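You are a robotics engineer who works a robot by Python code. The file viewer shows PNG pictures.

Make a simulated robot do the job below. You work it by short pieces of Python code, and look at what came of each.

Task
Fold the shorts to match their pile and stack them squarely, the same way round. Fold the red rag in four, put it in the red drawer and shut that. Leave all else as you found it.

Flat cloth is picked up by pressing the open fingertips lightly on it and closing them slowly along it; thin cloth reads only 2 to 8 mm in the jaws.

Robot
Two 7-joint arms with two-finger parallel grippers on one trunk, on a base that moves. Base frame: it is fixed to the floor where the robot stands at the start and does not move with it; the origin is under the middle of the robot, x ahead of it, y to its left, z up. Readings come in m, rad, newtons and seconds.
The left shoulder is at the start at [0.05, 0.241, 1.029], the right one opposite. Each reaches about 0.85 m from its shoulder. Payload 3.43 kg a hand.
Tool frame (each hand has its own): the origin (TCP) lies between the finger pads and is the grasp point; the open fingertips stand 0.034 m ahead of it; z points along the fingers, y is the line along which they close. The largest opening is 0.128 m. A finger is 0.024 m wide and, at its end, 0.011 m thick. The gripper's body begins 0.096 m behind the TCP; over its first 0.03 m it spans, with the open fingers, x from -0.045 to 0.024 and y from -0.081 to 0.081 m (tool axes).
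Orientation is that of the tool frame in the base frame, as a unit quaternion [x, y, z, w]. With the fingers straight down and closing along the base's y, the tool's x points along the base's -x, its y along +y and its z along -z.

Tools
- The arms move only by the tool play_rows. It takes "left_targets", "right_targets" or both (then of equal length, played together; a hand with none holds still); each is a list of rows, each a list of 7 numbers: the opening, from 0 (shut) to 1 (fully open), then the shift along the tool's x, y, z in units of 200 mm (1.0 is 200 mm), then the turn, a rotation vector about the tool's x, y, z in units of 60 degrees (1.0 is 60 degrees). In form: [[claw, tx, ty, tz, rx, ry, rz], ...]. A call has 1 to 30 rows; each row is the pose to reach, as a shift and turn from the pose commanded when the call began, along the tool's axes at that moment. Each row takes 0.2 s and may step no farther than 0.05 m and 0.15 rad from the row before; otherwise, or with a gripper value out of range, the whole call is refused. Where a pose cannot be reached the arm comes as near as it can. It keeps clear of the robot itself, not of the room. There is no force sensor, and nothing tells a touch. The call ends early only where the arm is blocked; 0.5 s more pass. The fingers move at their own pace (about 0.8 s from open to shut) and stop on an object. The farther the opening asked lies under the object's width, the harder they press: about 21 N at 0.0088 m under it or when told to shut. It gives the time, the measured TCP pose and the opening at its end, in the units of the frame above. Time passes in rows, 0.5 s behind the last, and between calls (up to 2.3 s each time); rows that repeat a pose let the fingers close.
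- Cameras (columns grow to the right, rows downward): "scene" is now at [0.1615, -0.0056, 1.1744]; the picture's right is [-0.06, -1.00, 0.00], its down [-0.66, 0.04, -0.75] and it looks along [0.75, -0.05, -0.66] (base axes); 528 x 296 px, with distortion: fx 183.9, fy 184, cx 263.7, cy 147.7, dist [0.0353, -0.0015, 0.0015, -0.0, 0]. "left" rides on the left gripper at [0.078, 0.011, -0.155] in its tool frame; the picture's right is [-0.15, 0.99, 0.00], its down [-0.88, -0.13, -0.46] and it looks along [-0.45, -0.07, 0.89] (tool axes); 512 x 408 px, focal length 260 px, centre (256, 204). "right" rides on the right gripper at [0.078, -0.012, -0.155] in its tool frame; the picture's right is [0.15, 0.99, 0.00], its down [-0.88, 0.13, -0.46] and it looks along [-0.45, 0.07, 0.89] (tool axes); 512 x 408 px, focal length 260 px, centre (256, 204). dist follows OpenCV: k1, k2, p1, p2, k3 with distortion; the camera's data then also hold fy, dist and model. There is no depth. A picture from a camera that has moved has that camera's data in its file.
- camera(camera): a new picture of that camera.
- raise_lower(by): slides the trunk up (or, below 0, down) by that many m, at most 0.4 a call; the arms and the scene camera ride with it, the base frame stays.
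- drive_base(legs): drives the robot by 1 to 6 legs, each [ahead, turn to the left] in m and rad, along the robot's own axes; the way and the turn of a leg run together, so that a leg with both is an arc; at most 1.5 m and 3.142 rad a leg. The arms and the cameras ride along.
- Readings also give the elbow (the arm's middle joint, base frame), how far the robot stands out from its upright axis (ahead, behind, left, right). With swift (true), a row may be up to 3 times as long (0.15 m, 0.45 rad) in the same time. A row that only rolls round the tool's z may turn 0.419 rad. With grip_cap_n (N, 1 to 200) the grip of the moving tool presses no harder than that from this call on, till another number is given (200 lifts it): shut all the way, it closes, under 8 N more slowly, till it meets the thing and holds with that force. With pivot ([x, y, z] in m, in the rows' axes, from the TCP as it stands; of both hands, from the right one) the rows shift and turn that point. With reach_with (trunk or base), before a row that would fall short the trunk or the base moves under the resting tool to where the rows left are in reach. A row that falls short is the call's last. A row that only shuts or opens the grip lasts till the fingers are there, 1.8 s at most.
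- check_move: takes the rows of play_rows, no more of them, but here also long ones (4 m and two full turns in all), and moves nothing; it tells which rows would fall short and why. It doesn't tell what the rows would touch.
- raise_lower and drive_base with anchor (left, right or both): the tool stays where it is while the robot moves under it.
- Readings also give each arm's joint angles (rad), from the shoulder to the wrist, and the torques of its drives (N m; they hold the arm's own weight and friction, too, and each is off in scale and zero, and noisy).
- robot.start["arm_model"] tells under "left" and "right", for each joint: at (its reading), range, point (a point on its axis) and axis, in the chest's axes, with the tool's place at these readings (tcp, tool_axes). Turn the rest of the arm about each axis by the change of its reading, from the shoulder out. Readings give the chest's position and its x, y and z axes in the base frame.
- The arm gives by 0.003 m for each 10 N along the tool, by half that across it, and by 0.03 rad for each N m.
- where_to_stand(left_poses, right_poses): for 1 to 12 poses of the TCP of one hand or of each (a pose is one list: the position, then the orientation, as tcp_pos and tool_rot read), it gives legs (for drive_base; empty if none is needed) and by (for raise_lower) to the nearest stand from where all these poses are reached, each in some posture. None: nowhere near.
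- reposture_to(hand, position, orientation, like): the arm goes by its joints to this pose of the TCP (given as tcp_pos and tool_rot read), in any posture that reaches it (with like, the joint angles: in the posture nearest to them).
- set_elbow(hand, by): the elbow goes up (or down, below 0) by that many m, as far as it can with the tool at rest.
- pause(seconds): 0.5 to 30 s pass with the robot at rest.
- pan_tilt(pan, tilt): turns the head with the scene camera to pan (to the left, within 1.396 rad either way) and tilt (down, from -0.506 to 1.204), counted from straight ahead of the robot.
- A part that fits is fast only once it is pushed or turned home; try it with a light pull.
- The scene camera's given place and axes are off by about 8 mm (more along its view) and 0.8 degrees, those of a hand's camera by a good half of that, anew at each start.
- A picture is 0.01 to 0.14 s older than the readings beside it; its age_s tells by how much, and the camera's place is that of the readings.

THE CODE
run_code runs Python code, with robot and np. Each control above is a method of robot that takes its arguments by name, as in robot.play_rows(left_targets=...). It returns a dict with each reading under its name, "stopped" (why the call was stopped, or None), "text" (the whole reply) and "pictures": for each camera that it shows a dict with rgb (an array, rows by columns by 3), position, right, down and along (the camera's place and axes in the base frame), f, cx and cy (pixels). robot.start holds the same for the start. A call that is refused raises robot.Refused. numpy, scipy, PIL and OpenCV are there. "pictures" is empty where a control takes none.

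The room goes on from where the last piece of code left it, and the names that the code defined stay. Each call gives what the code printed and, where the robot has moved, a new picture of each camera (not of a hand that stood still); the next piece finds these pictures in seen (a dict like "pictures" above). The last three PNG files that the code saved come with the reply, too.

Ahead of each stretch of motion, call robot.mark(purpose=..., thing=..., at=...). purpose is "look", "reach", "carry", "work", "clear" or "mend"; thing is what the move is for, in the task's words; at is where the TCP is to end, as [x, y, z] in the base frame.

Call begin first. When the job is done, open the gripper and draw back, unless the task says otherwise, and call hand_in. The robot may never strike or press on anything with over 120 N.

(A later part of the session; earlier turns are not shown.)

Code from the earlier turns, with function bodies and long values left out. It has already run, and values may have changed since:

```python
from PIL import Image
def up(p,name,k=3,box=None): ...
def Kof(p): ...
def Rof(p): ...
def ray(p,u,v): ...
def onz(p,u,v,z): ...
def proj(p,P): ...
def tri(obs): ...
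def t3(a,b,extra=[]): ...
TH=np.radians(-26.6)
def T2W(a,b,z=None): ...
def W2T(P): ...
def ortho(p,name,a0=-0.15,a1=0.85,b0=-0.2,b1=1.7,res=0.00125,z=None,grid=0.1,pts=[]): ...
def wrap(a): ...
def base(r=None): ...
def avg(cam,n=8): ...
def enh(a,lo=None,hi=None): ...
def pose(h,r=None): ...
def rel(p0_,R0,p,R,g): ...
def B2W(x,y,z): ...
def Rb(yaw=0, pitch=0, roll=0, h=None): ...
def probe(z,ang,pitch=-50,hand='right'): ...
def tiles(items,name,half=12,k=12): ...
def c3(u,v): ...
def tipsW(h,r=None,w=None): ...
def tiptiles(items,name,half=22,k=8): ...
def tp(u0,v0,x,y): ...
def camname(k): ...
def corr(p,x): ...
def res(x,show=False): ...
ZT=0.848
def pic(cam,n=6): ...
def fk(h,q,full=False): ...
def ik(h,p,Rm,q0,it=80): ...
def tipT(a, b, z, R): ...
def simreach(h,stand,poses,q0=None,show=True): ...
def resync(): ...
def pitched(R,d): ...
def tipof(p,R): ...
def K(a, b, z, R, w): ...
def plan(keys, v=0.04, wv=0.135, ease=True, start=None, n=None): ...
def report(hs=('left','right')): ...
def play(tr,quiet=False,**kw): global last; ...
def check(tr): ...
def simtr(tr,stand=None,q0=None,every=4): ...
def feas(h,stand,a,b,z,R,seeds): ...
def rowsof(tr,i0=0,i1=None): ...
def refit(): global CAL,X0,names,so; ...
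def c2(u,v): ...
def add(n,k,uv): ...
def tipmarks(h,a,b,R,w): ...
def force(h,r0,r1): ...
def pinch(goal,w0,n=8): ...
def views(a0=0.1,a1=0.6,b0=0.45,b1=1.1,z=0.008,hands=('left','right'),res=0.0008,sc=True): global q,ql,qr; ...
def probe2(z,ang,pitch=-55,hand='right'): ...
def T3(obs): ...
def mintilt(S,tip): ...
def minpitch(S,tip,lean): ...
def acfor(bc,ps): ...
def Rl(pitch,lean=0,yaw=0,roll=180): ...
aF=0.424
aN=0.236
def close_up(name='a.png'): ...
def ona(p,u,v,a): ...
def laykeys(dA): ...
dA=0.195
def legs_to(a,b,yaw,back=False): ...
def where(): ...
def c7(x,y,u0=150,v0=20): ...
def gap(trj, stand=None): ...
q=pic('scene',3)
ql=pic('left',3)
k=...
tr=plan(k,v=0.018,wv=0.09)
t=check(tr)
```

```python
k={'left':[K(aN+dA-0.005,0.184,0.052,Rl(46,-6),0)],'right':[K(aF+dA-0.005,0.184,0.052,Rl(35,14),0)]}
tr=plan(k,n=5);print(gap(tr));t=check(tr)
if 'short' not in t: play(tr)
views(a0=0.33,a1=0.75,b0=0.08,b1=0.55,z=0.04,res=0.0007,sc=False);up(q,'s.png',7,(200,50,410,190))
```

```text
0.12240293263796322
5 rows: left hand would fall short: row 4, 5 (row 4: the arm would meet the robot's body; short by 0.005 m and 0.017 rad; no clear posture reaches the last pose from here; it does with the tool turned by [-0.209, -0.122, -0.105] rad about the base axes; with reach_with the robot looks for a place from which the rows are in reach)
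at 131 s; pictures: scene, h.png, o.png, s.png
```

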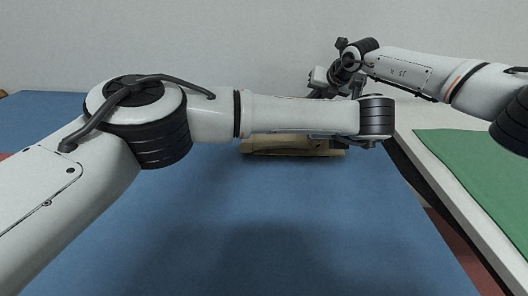

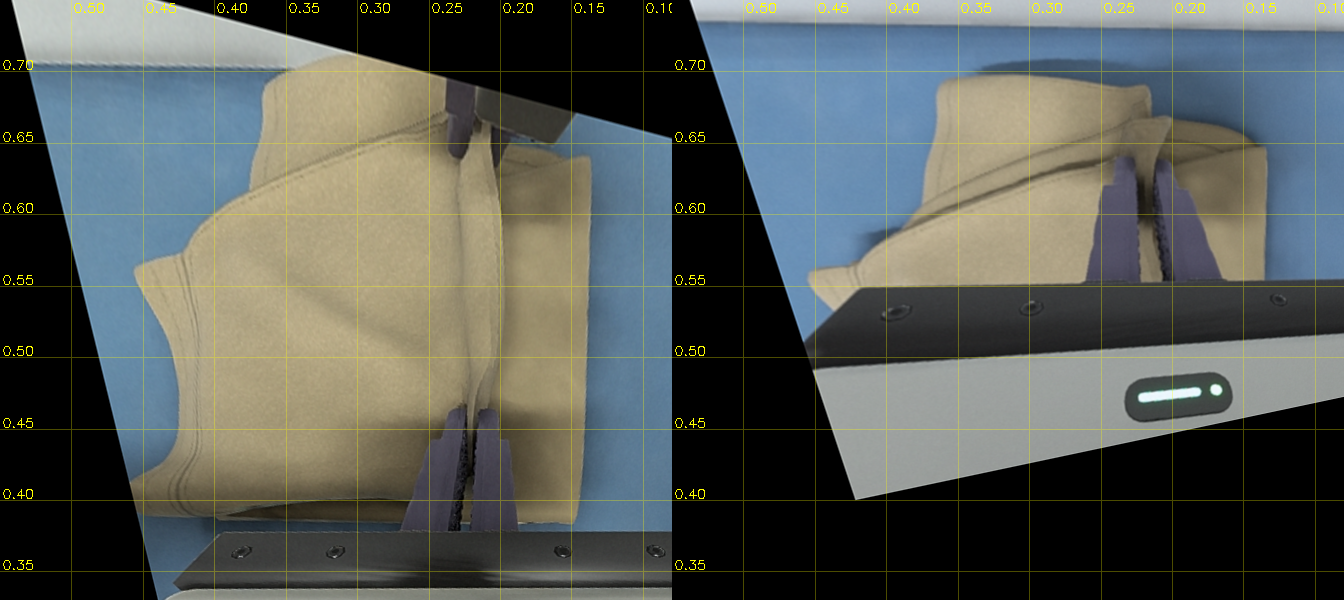

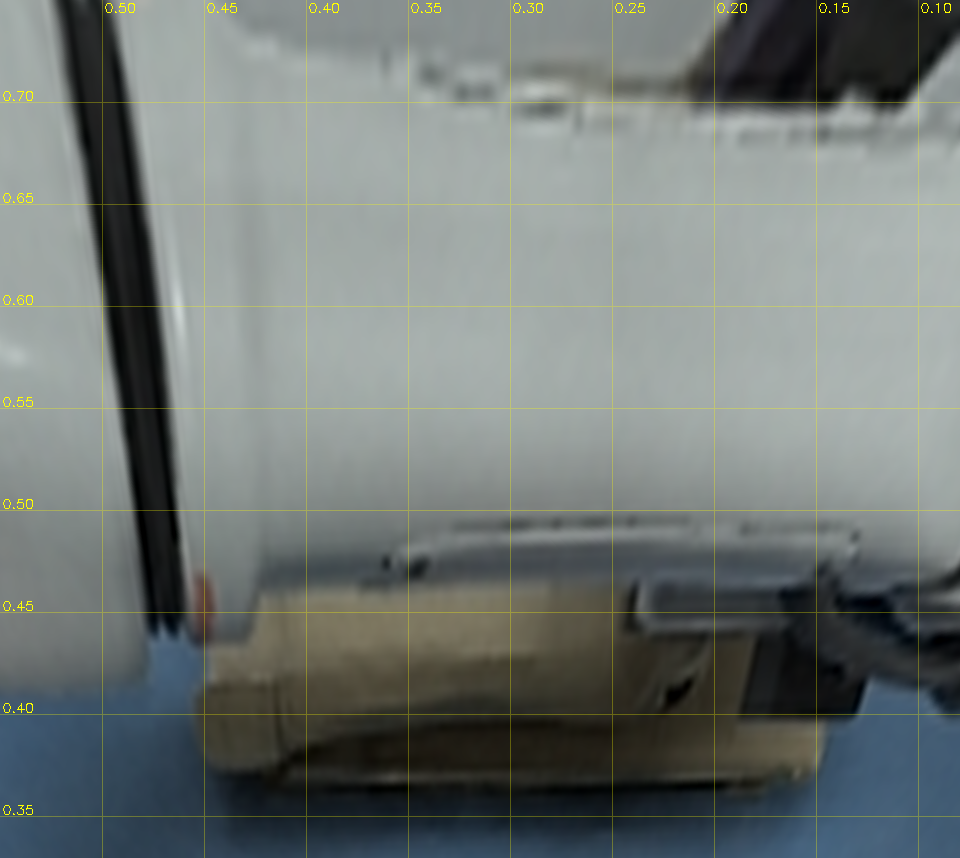

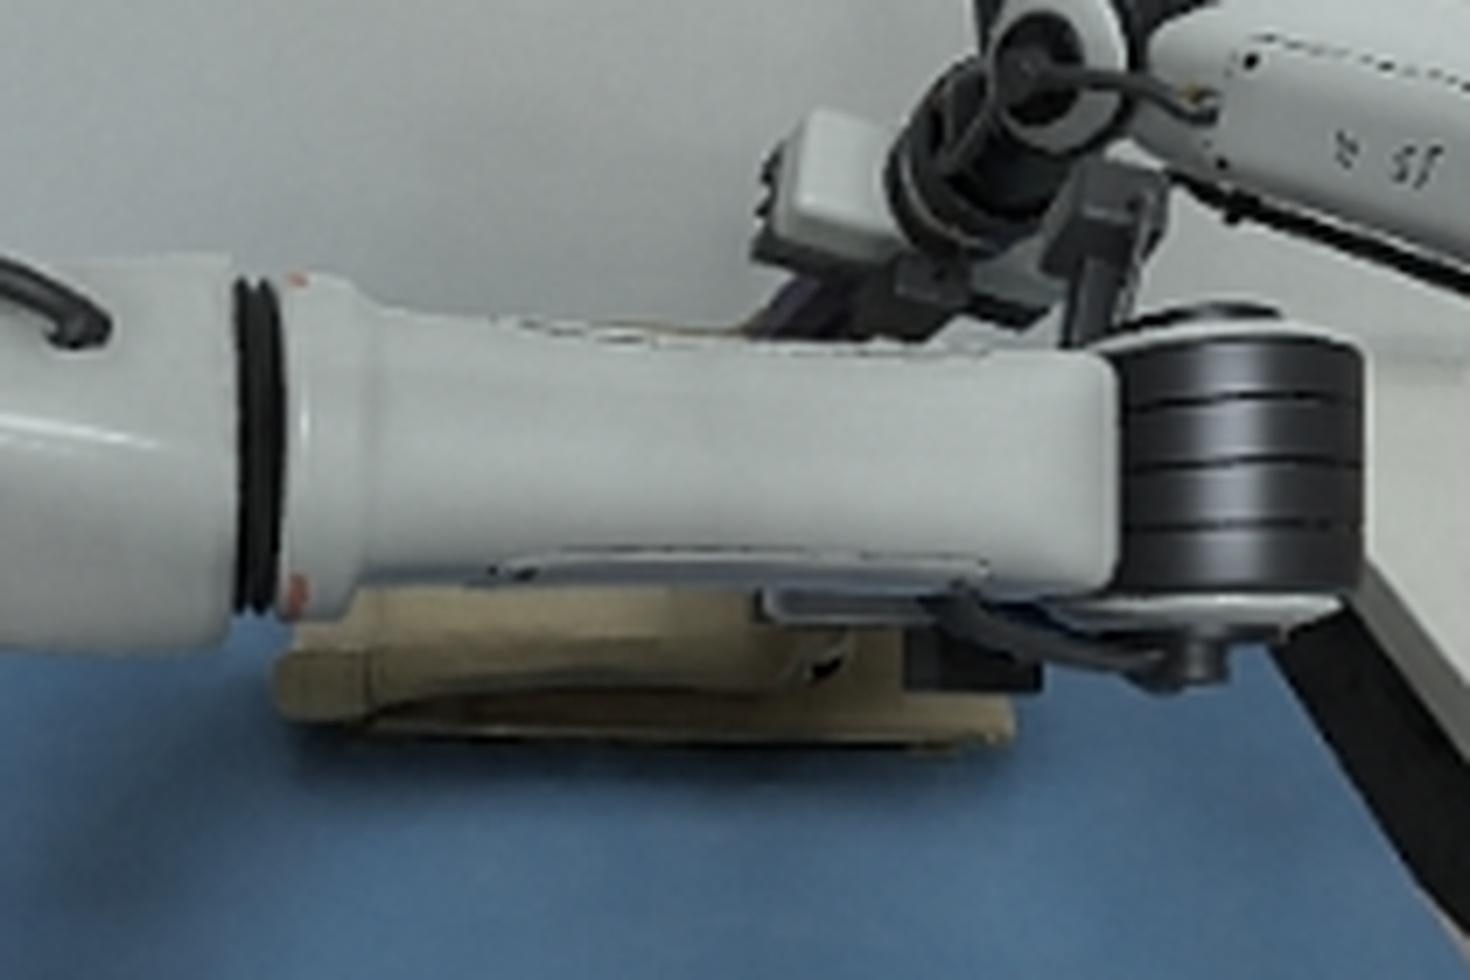

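```python
RNe=Rl(45,-8,-10);RFe=Rl(35,14)
k={'left':[K(aN+dA-0.005,0.184,0.052,RNe,0)],'right':[K(aF+dA-0.005,0.184,0.052,RFe,0)]}
tr=plan(k,n=5);print(gap(tr));t=check(tr)
if 'short' not in t:
    play(tr)
    views(a0=0.33,a1=0.75,b0=0.08,b1=0.55,z=0.04,res=0.0007,sc=False);up(q,'s.png',7,(200,50,410,190))
```

```text
0.12327324631309708
5 rows: every row is in reach
left tip [0.4277 0.187  0.0554] cmd [0.426 0.184 0.052] open 0.0065 rot err 0.012 
   q [1.642, -0.188, -1.74, 1.292, -2.269, 1.147, 1.562] 
   tau [9.24, -2.72, 4.52, 1.5, 0.56, -1.78, 0.19]
right tip [0.6142 0.1859 0.0543] cmd [0.614 0.184 0.052] open 0.0101 rot err 0.008 
   q [1.634, 0.454, -1.709, 0.895, -1.562, 0.871, 0.59] 
   tau [15.9, 1.24, 3.78, -2.34, -0.6, 0.23, 0.03]
at 134 s; pictures: scene, right, left, h.png, o.png, s.png
```

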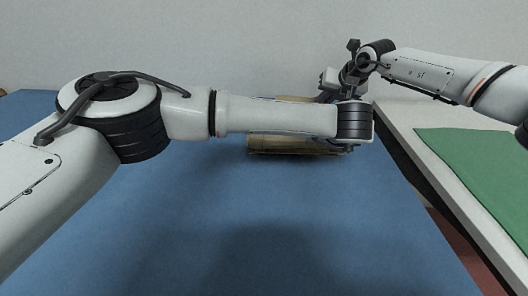

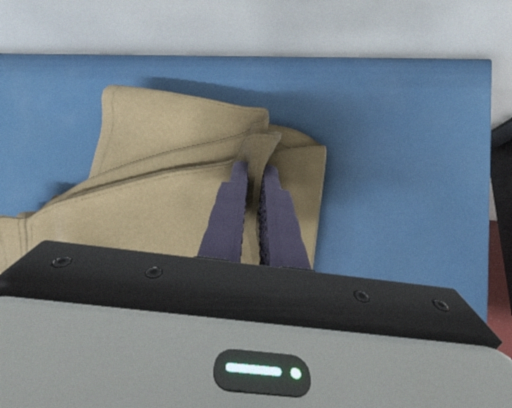

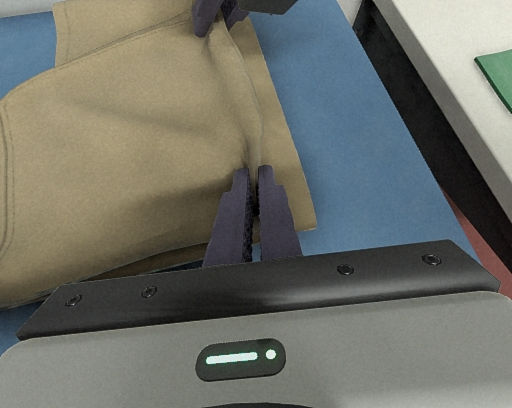

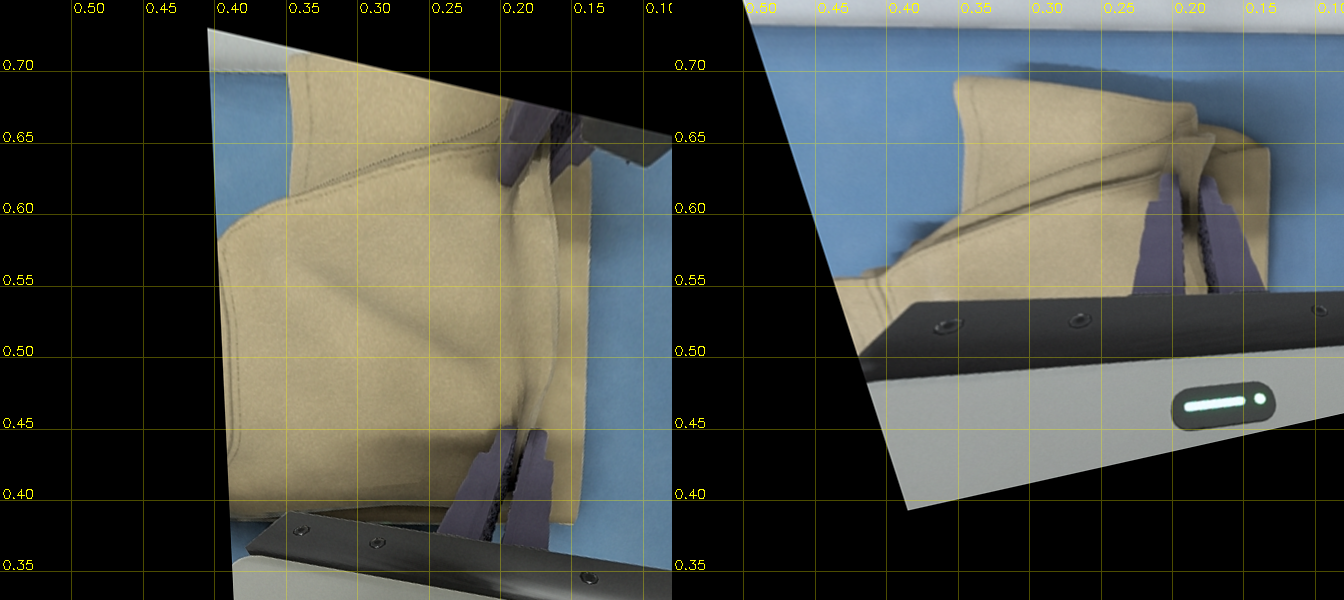

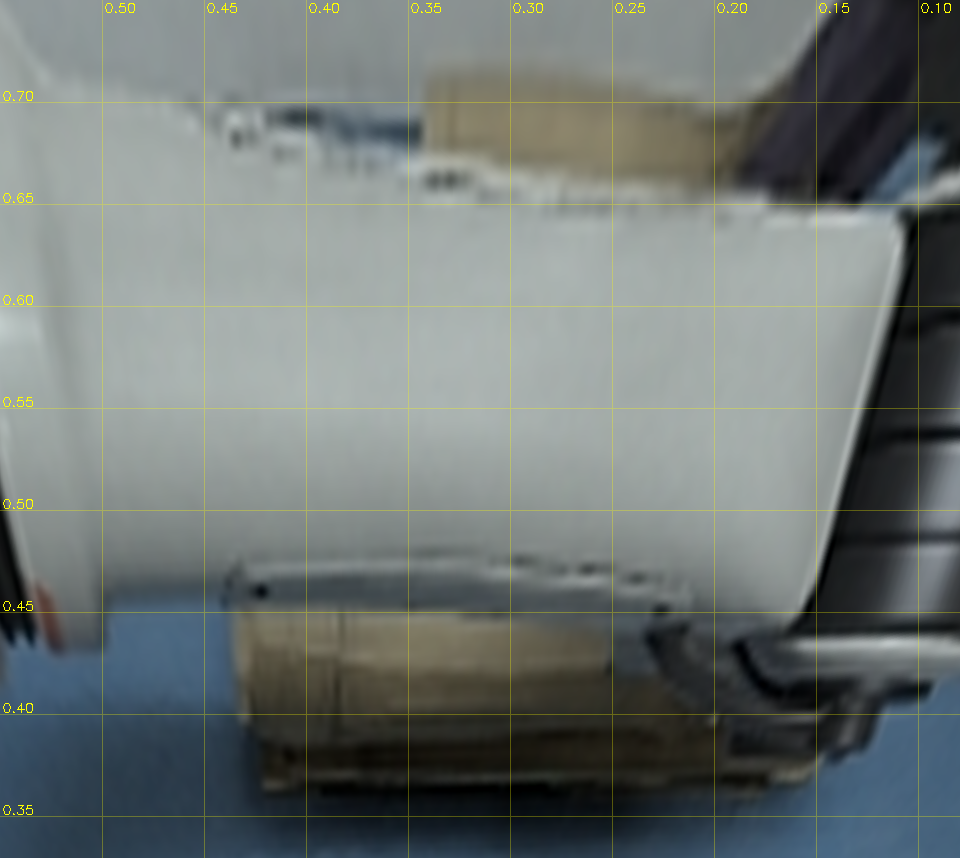

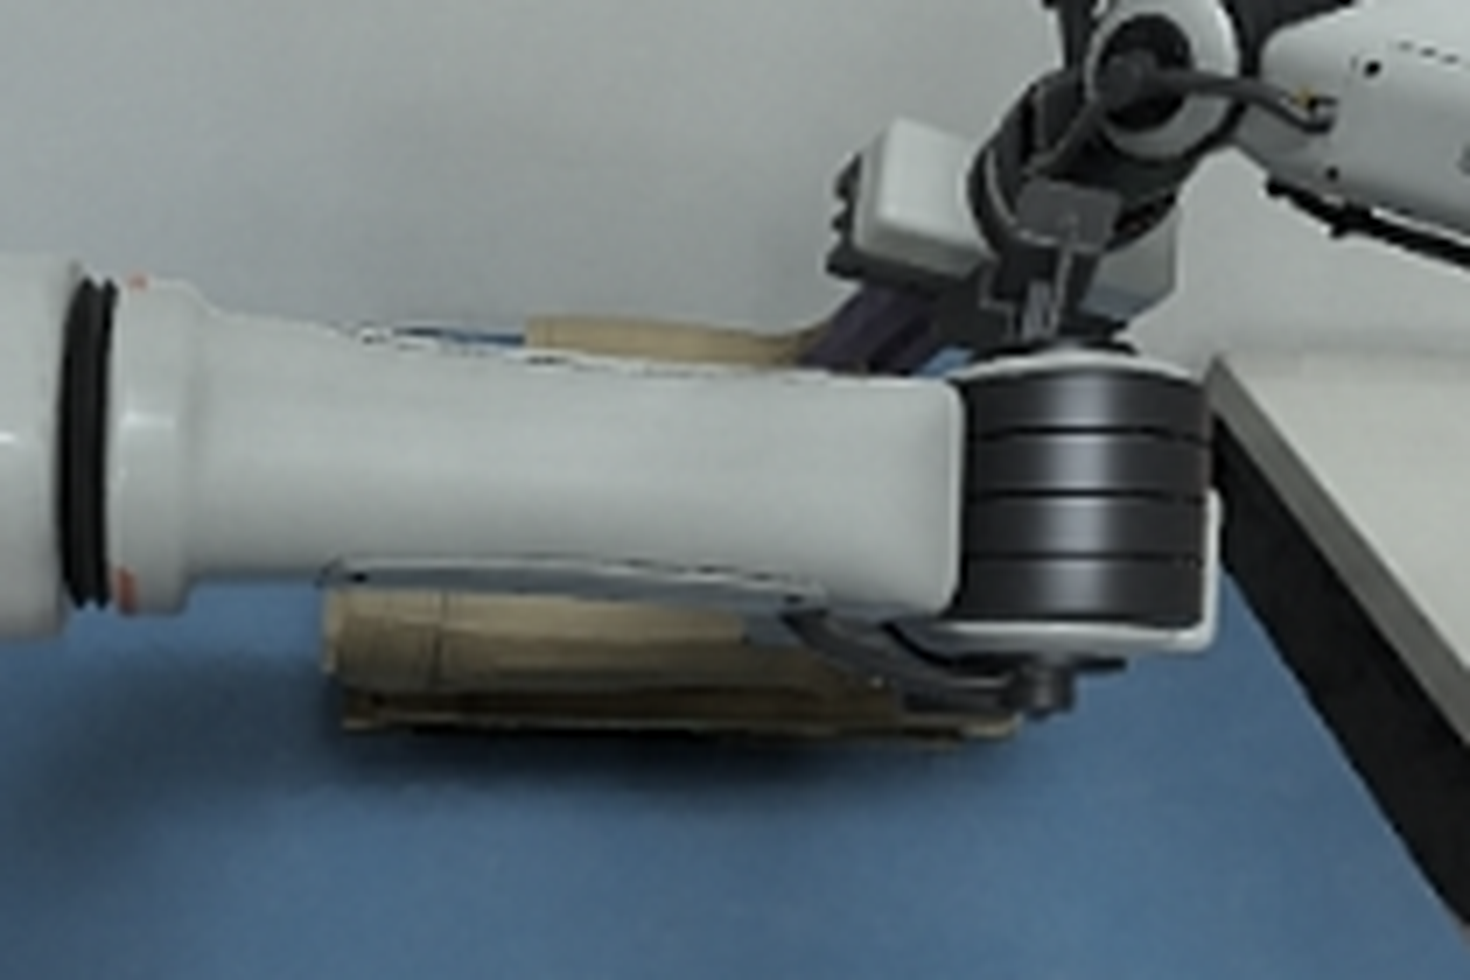

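```python
a1,a2=aN+dA-0.005,aF+dA-0.005
robot.mark(purpose="clear",thing="the stacked shorts",at=tipT(a2-0.03,0.12,0.14,Rl(32,6)).round(3).tolist())
RNe2=Rl(44,-10,-15)
k={'left':[K(a1,0.180,0.06,RNe,0.016),K(a1,0.166,0.062,RNe2,0.05),K(a1-0.003,0.158,0.075,RNe2,0.07),K(a1-0.03,0.175,0.135,Rl(42,-10,-18),0.07)],
   'right':[K(a2,0.180,0.06,RFe,0.018),K(a2,0.165,0.064,Rl(35,10),0.05),K(a2-0.003,0.15,0.078,Rl(34,8),0.07),K(a2-0.03,0.13,0.14,Rl(32,6),0.07)]}
tr=plan(k,v=0.01,wv=0.05,n=14);print(gap(tr));t=check(tr)
if 'short' not in t:
    play(tr)
    views(a0=0.33,a1=0.75,b0=0.08,b1=0.55,z=0.04,res=0.0007,sc=False);up(q,'s.png',7,(200,50,410,190))
```

```text
0.1401859540366702
14 rows: every row is in reach
left tip [0.3968 0.1753 0.1351] cmd [0.396 0.175 0.135] open 0.0697 rot err 0.005 
   q [1.758, -0.098, -1.588, 1.419, -2.1, 1.162, 1.386] 
   tau [13.33, 0.48, 5.48, -0.78, -0.41, -0.49, 0.01]
right tip [0.5836 0.13   0.1398] cmd [0.584 0.13  0.14 ] open 0.0705 rot err 0.006 
   q [1.824, 0.534, -1.719, 0.977, -1.566, 1.138, 0.541] 
   tau [17.76, -0.41, 5.44, -1.55, -0.31, -0.47, 0.12]
at 138 s; pictures: scene, right, left, h.png, o.png, s.png
```

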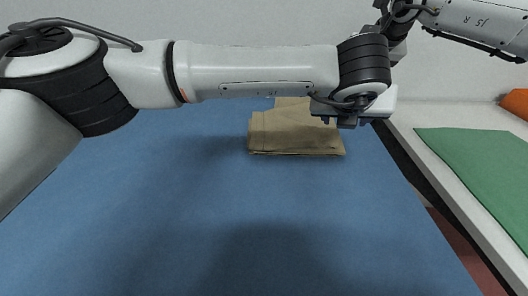

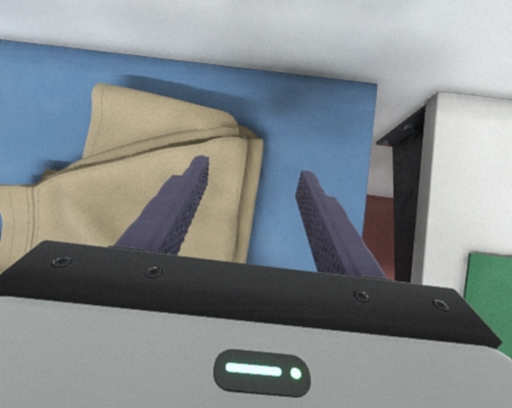

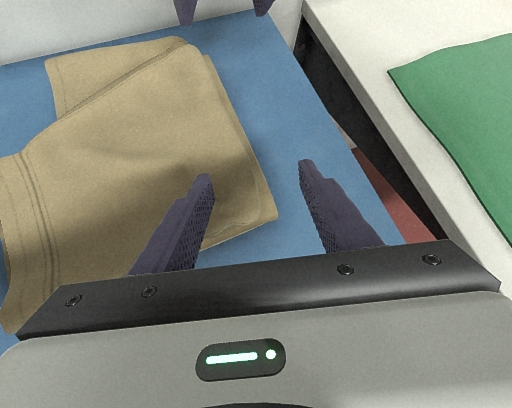

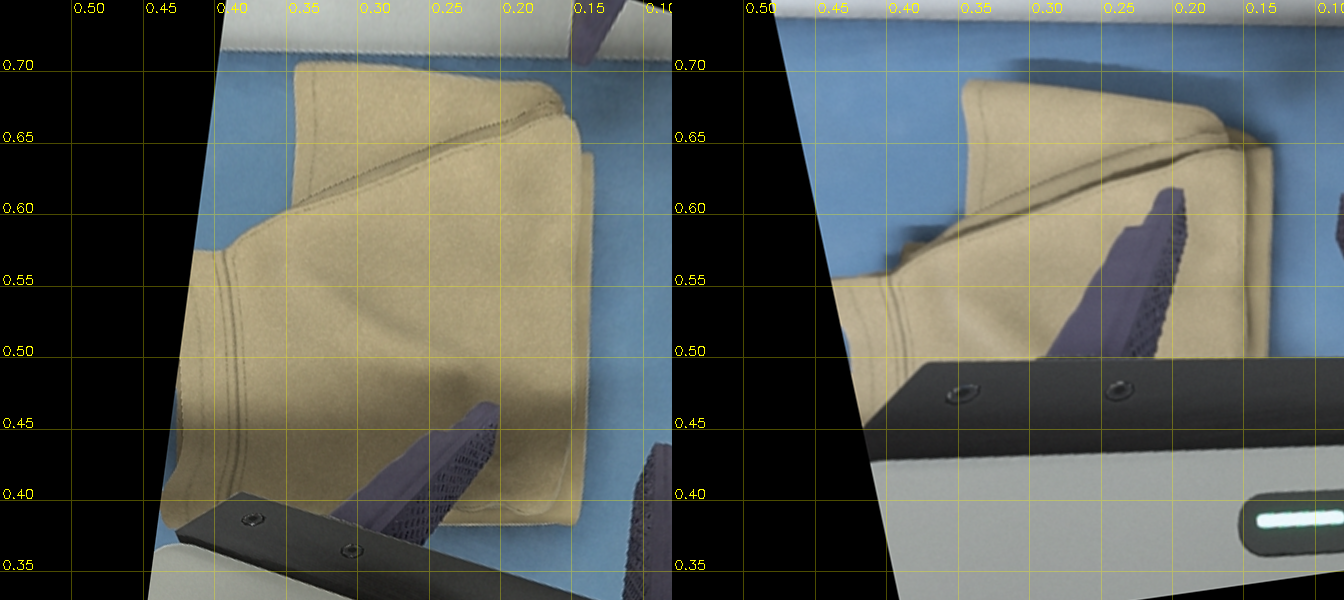

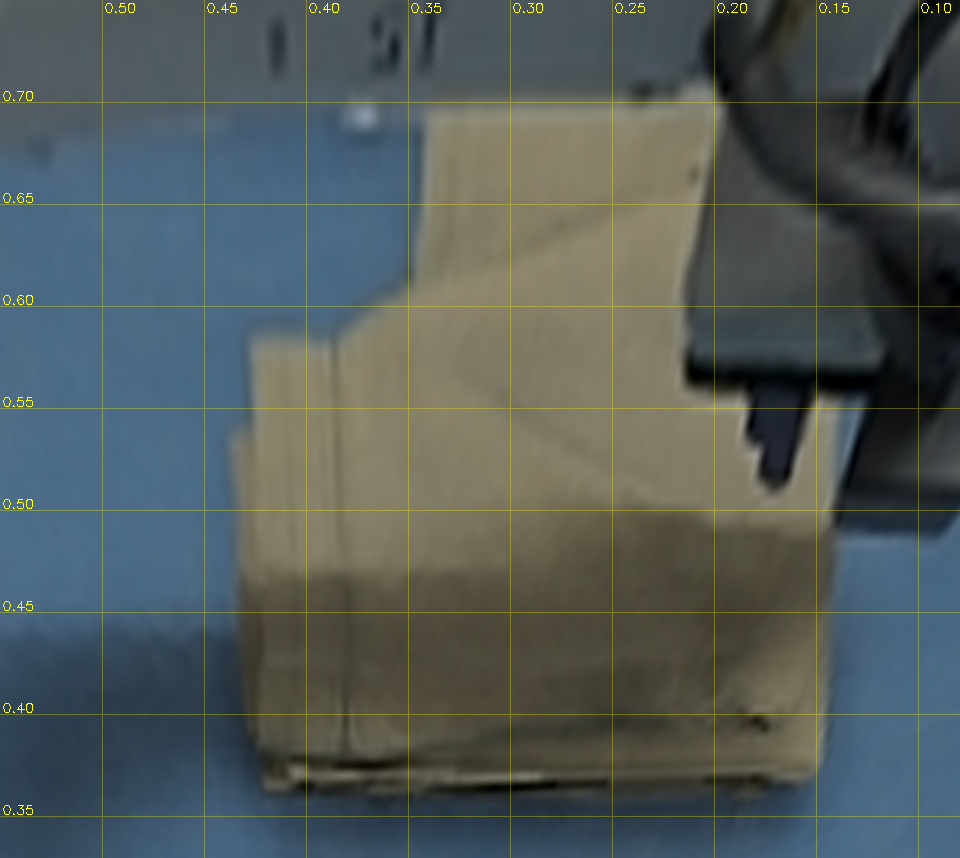

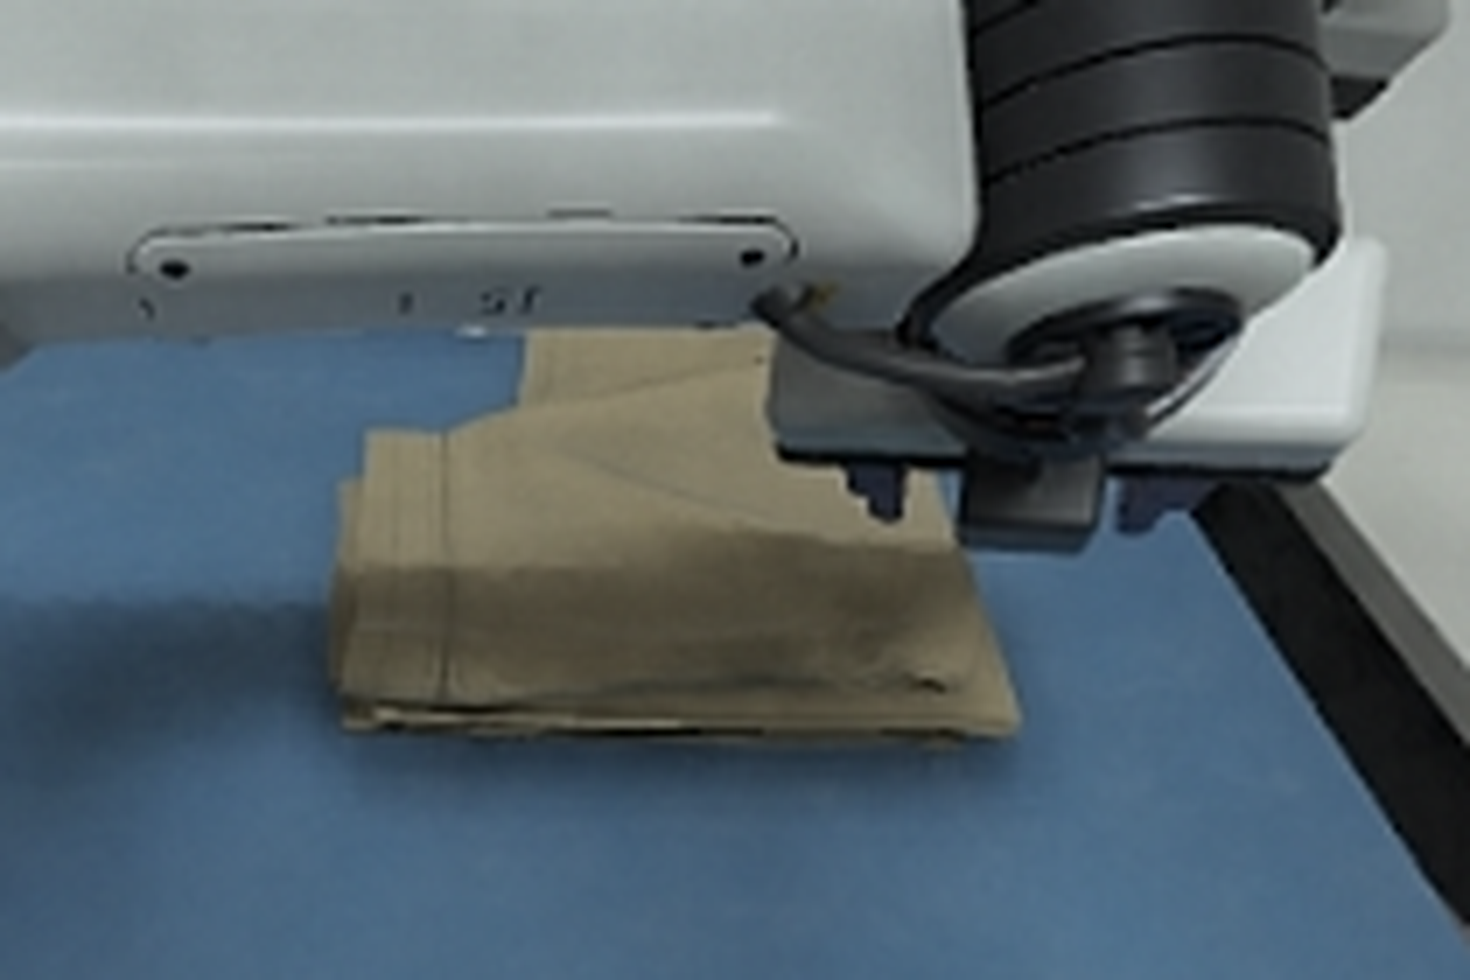

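```python
robot.mark(purpose="clear",thing="the stacked shorts",at=tipT(0.35,0.21,0.17,Rl(0)).round(3).tolist())
k={'left':[K(0.36,0.35,0.165,Rl(20,-5,-8),0.055),K(0.345,0.51,0.17,Rl(0),0.045)],
   'right':[K(0.47,0.14,0.165,Rl(16,3),0.055),K(0.355,0.23,0.17,Rl(0),0.045)]}
tr=plan(k);t=check(tr)
if 'short' not in t:
    play(tr)
    q=pic('scene',10);ql=pic('left',3);qr=pic('right',3);up(q,'s.png',9,(215,70,385,180))
    ortho(q,'o.png',a0=0.3,a1=0.78,b0=0.05,b1=0.55,res=0.0006,z=ZT+0.045,grid=0.05);
```

```text
11 rows: every row is in reach
left tip [0.3453 0.5102 0.1695] cmd [0.345 0.51  0.17 ] open 0.0458 rot err 0.006 
   q [1.93, 0.422, -1.571, 1.293, -1.292, 1.796, 0.86] 
   tau [14.02, -0.86, 5.0, -0.75, 0.04, -0.09, 0.08]
right tip [0.3547 0.2306 0.1706] cmd [0.355 0.23  0.17 ] open 0.0492 rot err 0.005 
   q [2.011, 0.449, -1.7, 1.307, -1.204, 1.74, 0.906] 
   tau [15.3, -0.62, 5.73, -2.59, -0.02, 0.27, 0.11]
at 141 s; pictures: scene, right, left, s.png, o.png
```

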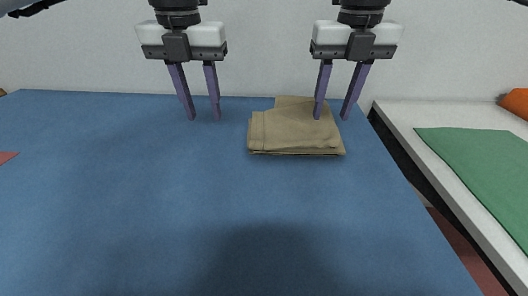

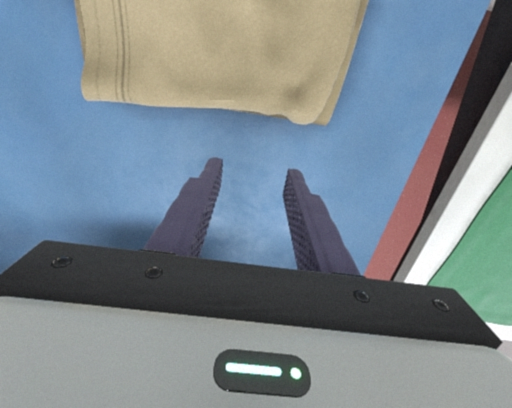

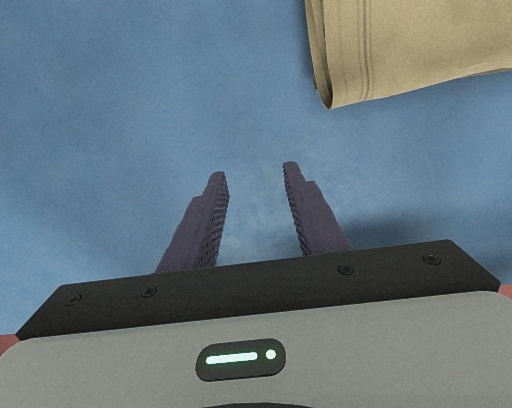

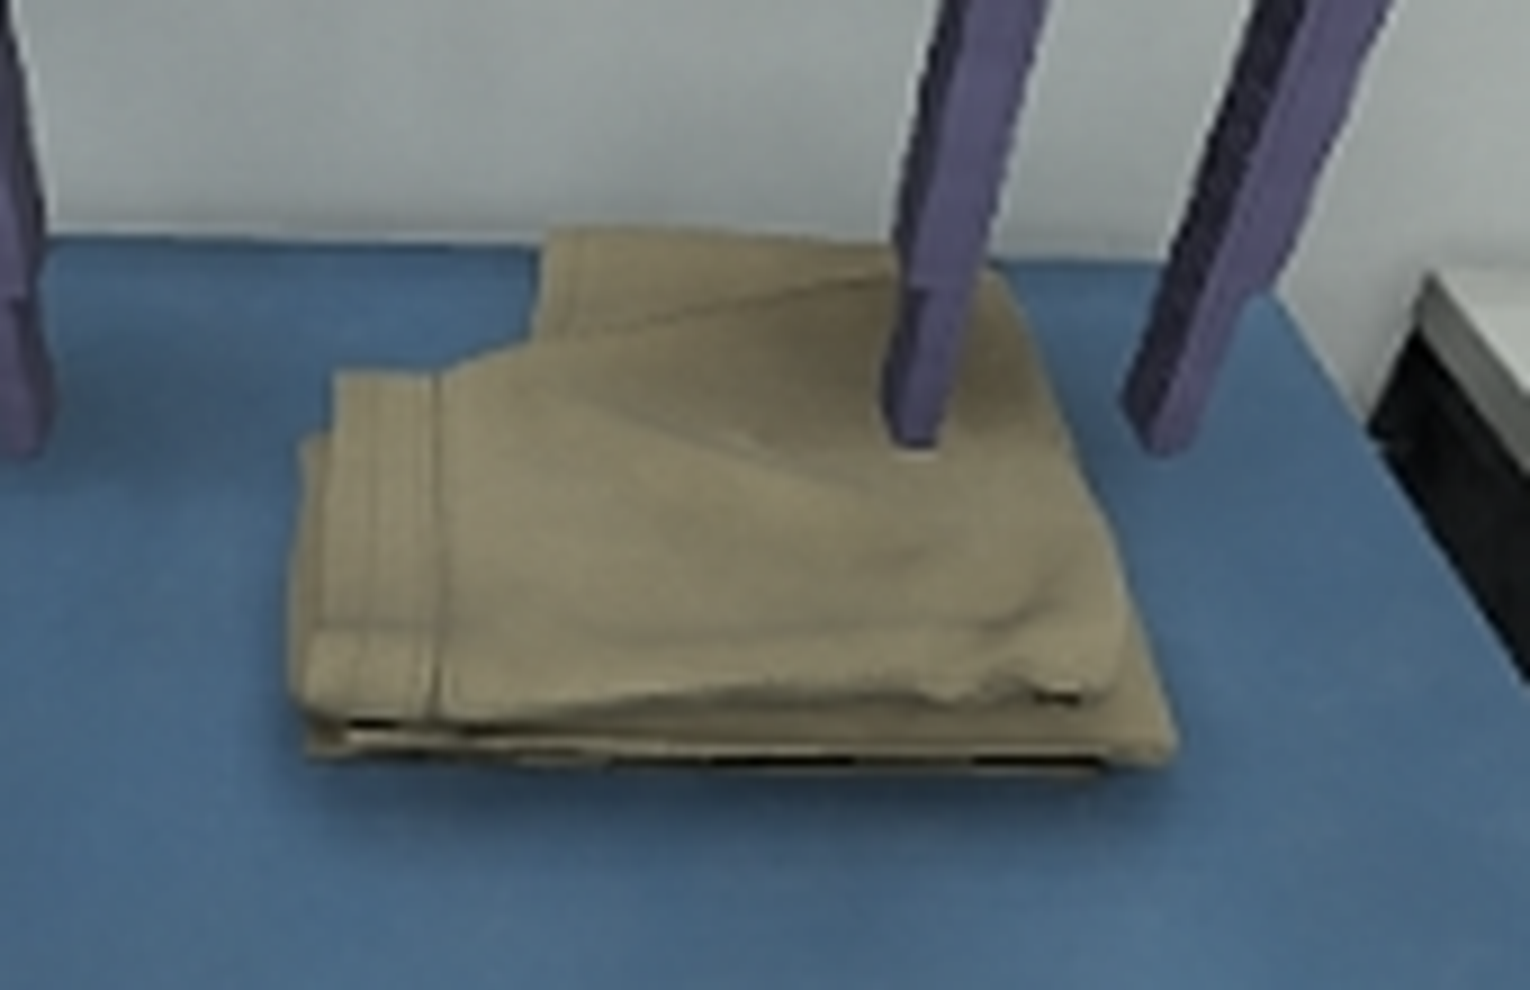

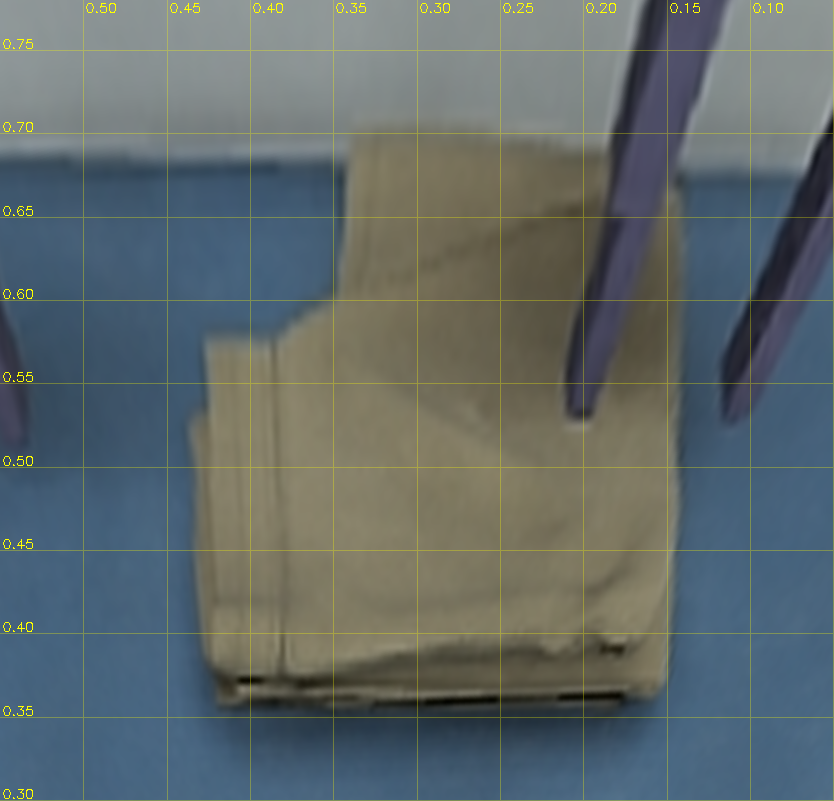

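```python
robot.mark(purpose="reach",thing="the red rag",at=tipT(0.33,1.13,0.17,Rl(0)).round(3).tolist())
y0=np.degrees(wrap(base()[2]-TH));b0=W2T(base()[:2])
Rr=0.18;back=0.225
a_mid=b0[0]-back*np.cos(np.radians(y0));b_mid=b0[1]-back*np.sin(np.radians(y0))
legs=[[-back,0],[0,float(np.radians(90-y0))],[float(1.268-Rr-b_mid),0],[float(Rr*np.pi/2),float(-np.pi/2)]]
print(legs,a_mid+Rr)
last=robot.drive_base(legs=legs);resync();where();report()
q=pic('scene');up(q,'s.png');ortho(q,'o.png',a0=-0.05,a1=0.5,b0=1.0,b1=1.65,res=0.0006,z=ZT+0.002,grid=0.05);
```

```text
[[-0.225, 0], [0, 1.5385387457644049], [0.7367381223571058, 0], [0.2827433388230814, -1.5707963267948966]] -0.21222538616152192
base [-0.18    1.2803] yaw -1.59 zc 1.1116 stopped None
left tip [0.342  1.3997 0.1695] cmd [0.342  1.3997 0.1695] open 0.0458 rot err 0.000 
   q [1.93, 0.422, -1.569, 1.293, -1.292, 1.796, 0.86] 
   tau [14.14, -0.12, 4.94, -0.79, 0.1, -0.1, 0.05]
right tip [0.333  1.1203 0.1699] cmd [0.333  1.1203 0.1699] open 0.0452 rot err 0.000 
   q [2.011, 0.45, -1.7, 1.309, -1.206, 1.74, 0.906] 
   tau [15.16, -0.72, 5.53, -2.83, -0.05, 0.18, 0.05]
at 154 s; pictures: scene, right, left, s.png, o.png
```

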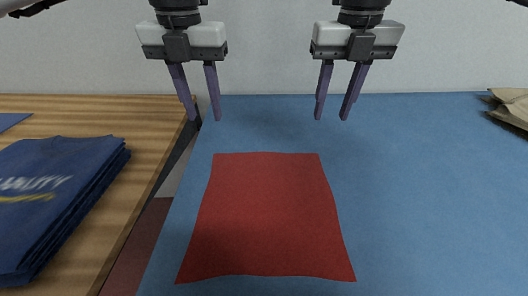

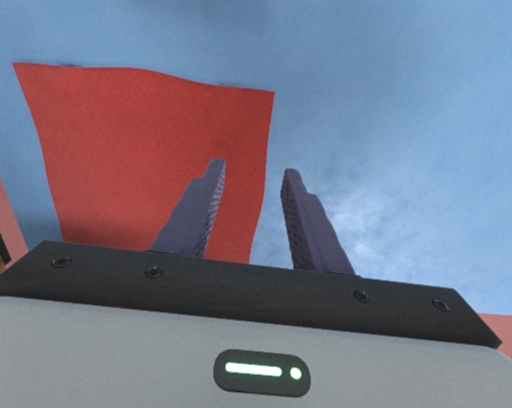

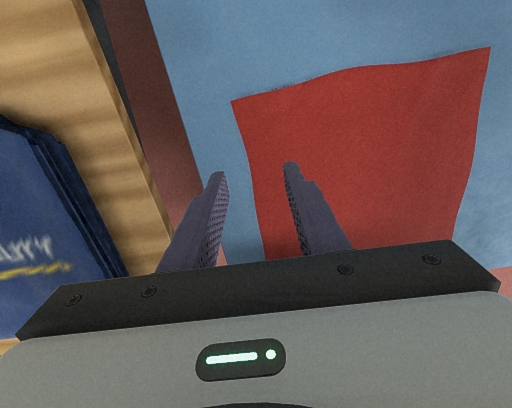

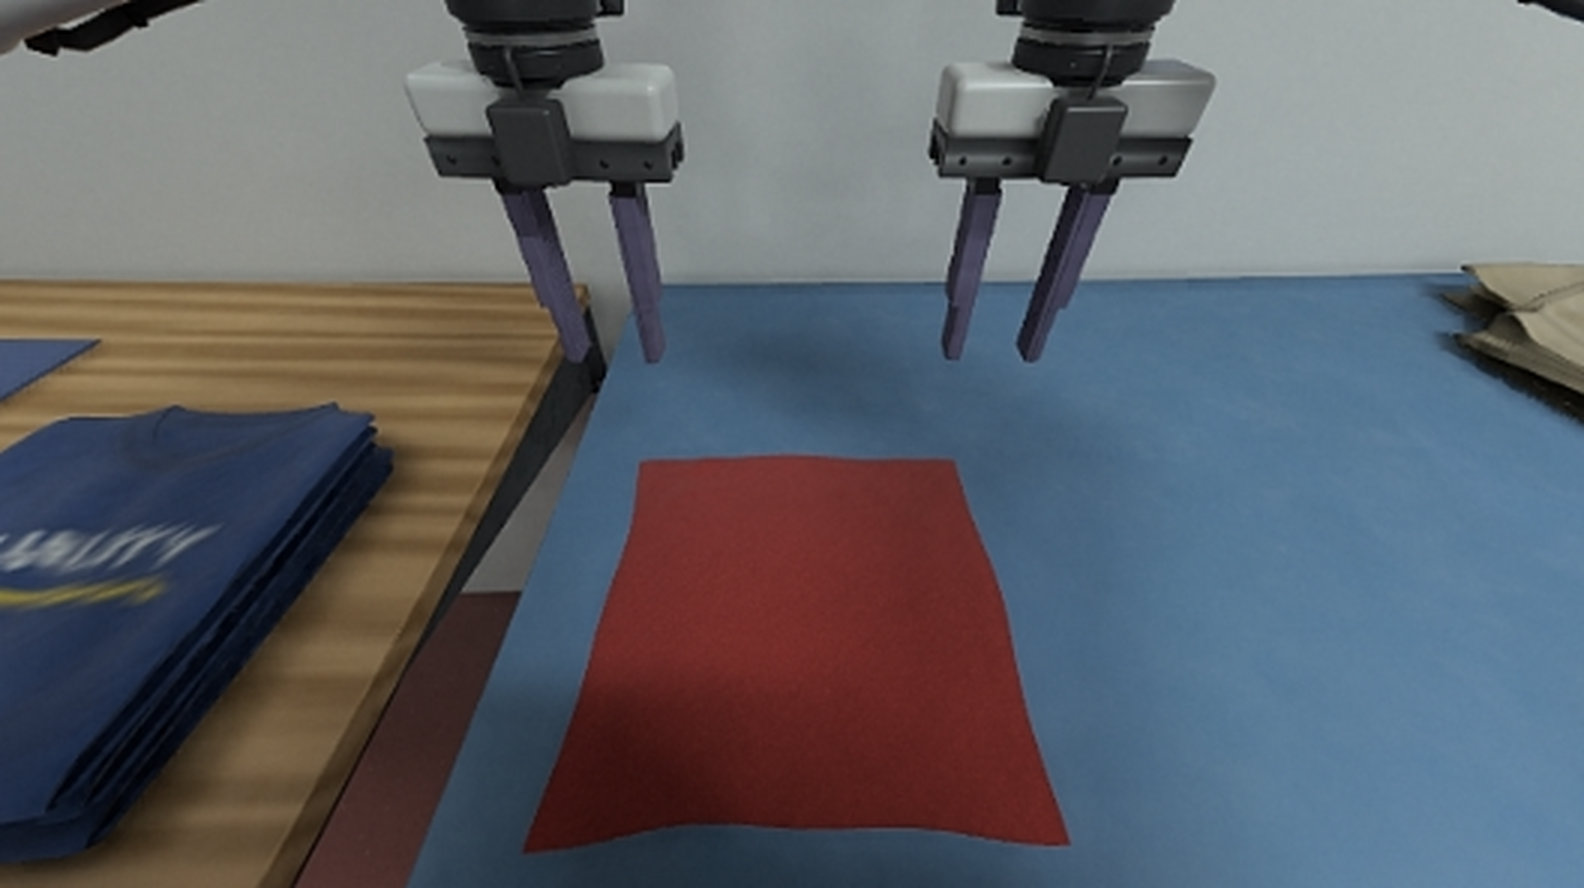

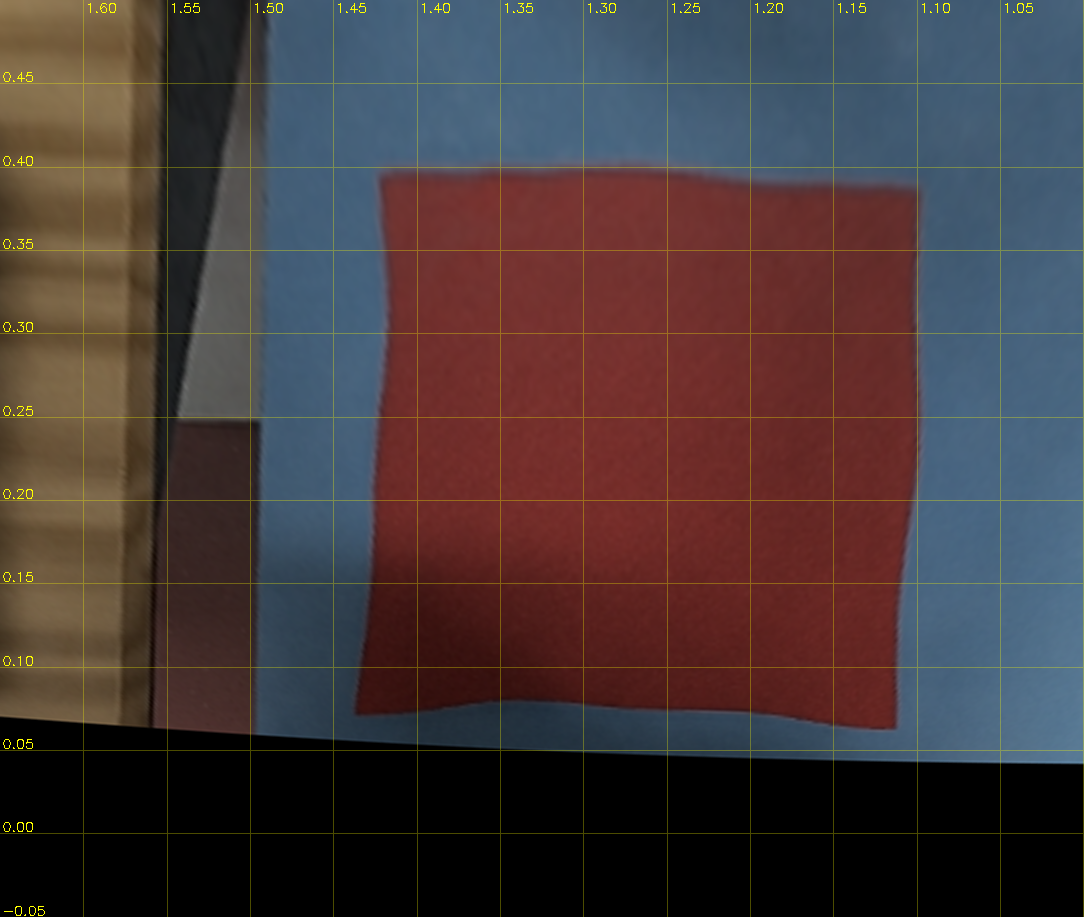

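```python
up(q,'s.png',14,(468,75,528,150))
RY=-2.0
FLc,FRc,NLc,NRc=map(np.array,((0.396,1.423),(0.387,1.098),(0.071,1.437),(0.063,1.113)))
U=np.array([np.cos(np.radians(RY)),np.sin(np.radians(RY))]);V=np.array([-U[1],U[0]])
W3=0.042
gL=FLc-0.021*U-0.038*V;gR=FRc-0.021*U+0.038*V
def Rg(p): return Rb(RY,p,180)
print(gL,gR)
robot.mark(purpose="reach",thing="the red rag, far corners",at=tipT(*gR,0.03,Rg(-18)).round(3).tolist())
full={'left':[K(*gL,0.03,Rg(-18),W3),K(*gL,0.0,Rg(-18),W3)],'right':[K(*gR,0.03,Rg(-18),W3),K(*gR,0.0,Rg(-18),W3)]}
t=check(plan(full))
if 'short' not in t:
    play(plan({h:v[:1] for h,v in full.items()}))
    ql=pic('left',3);qr=pic('right',3);ims=[]
    for x,h,g,b0_ in((ql,'left',gL,1.3),(qr,'right',gR,1.03)):
        ortho(x,'t.png',a0=0.27,a1=0.45,b0=b0_,b1=b0_+0.2,res=0.0003,z=ZT+0.002,grid=0.05,pts=tipmarks(h,*g,Rg(-18),W3));ims.append(np.array(Image.open('t.png'))[:600,:666])
    Image.fromarray(np.hstack(ims)).save('t.png')
```

```text
[0.37368661 1.38575604] [0.36733897 1.13670974]
7 rows: every row is in reach
left tip [0.3732 1.3859 0.03  ] cmd [0.3737 1.3858 0.03  ] open 0.0428 rot err 0.004 
   q [1.639, 0.073, -1.672, 0.572, -1.3, 1.852, 0.508] 
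   tau [17.36, 0.46, 2.65, -0.18, 0.15, 0.15, 0.08]
right tip [0.3668 1.1371 0.03  ] cmd [0.3673 1.1367 0.03  ] open 0.0424 rot err 0.006 
   q [1.67, 0.105, -1.773, 0.606, -1.203, 1.817, 0.517] 
   tau [17.82, 0.27, 3.39, -1.74, 0.03, 0.36, 0.1]
at 155 s; pictures: scene, right, left, s.png, t.png
```

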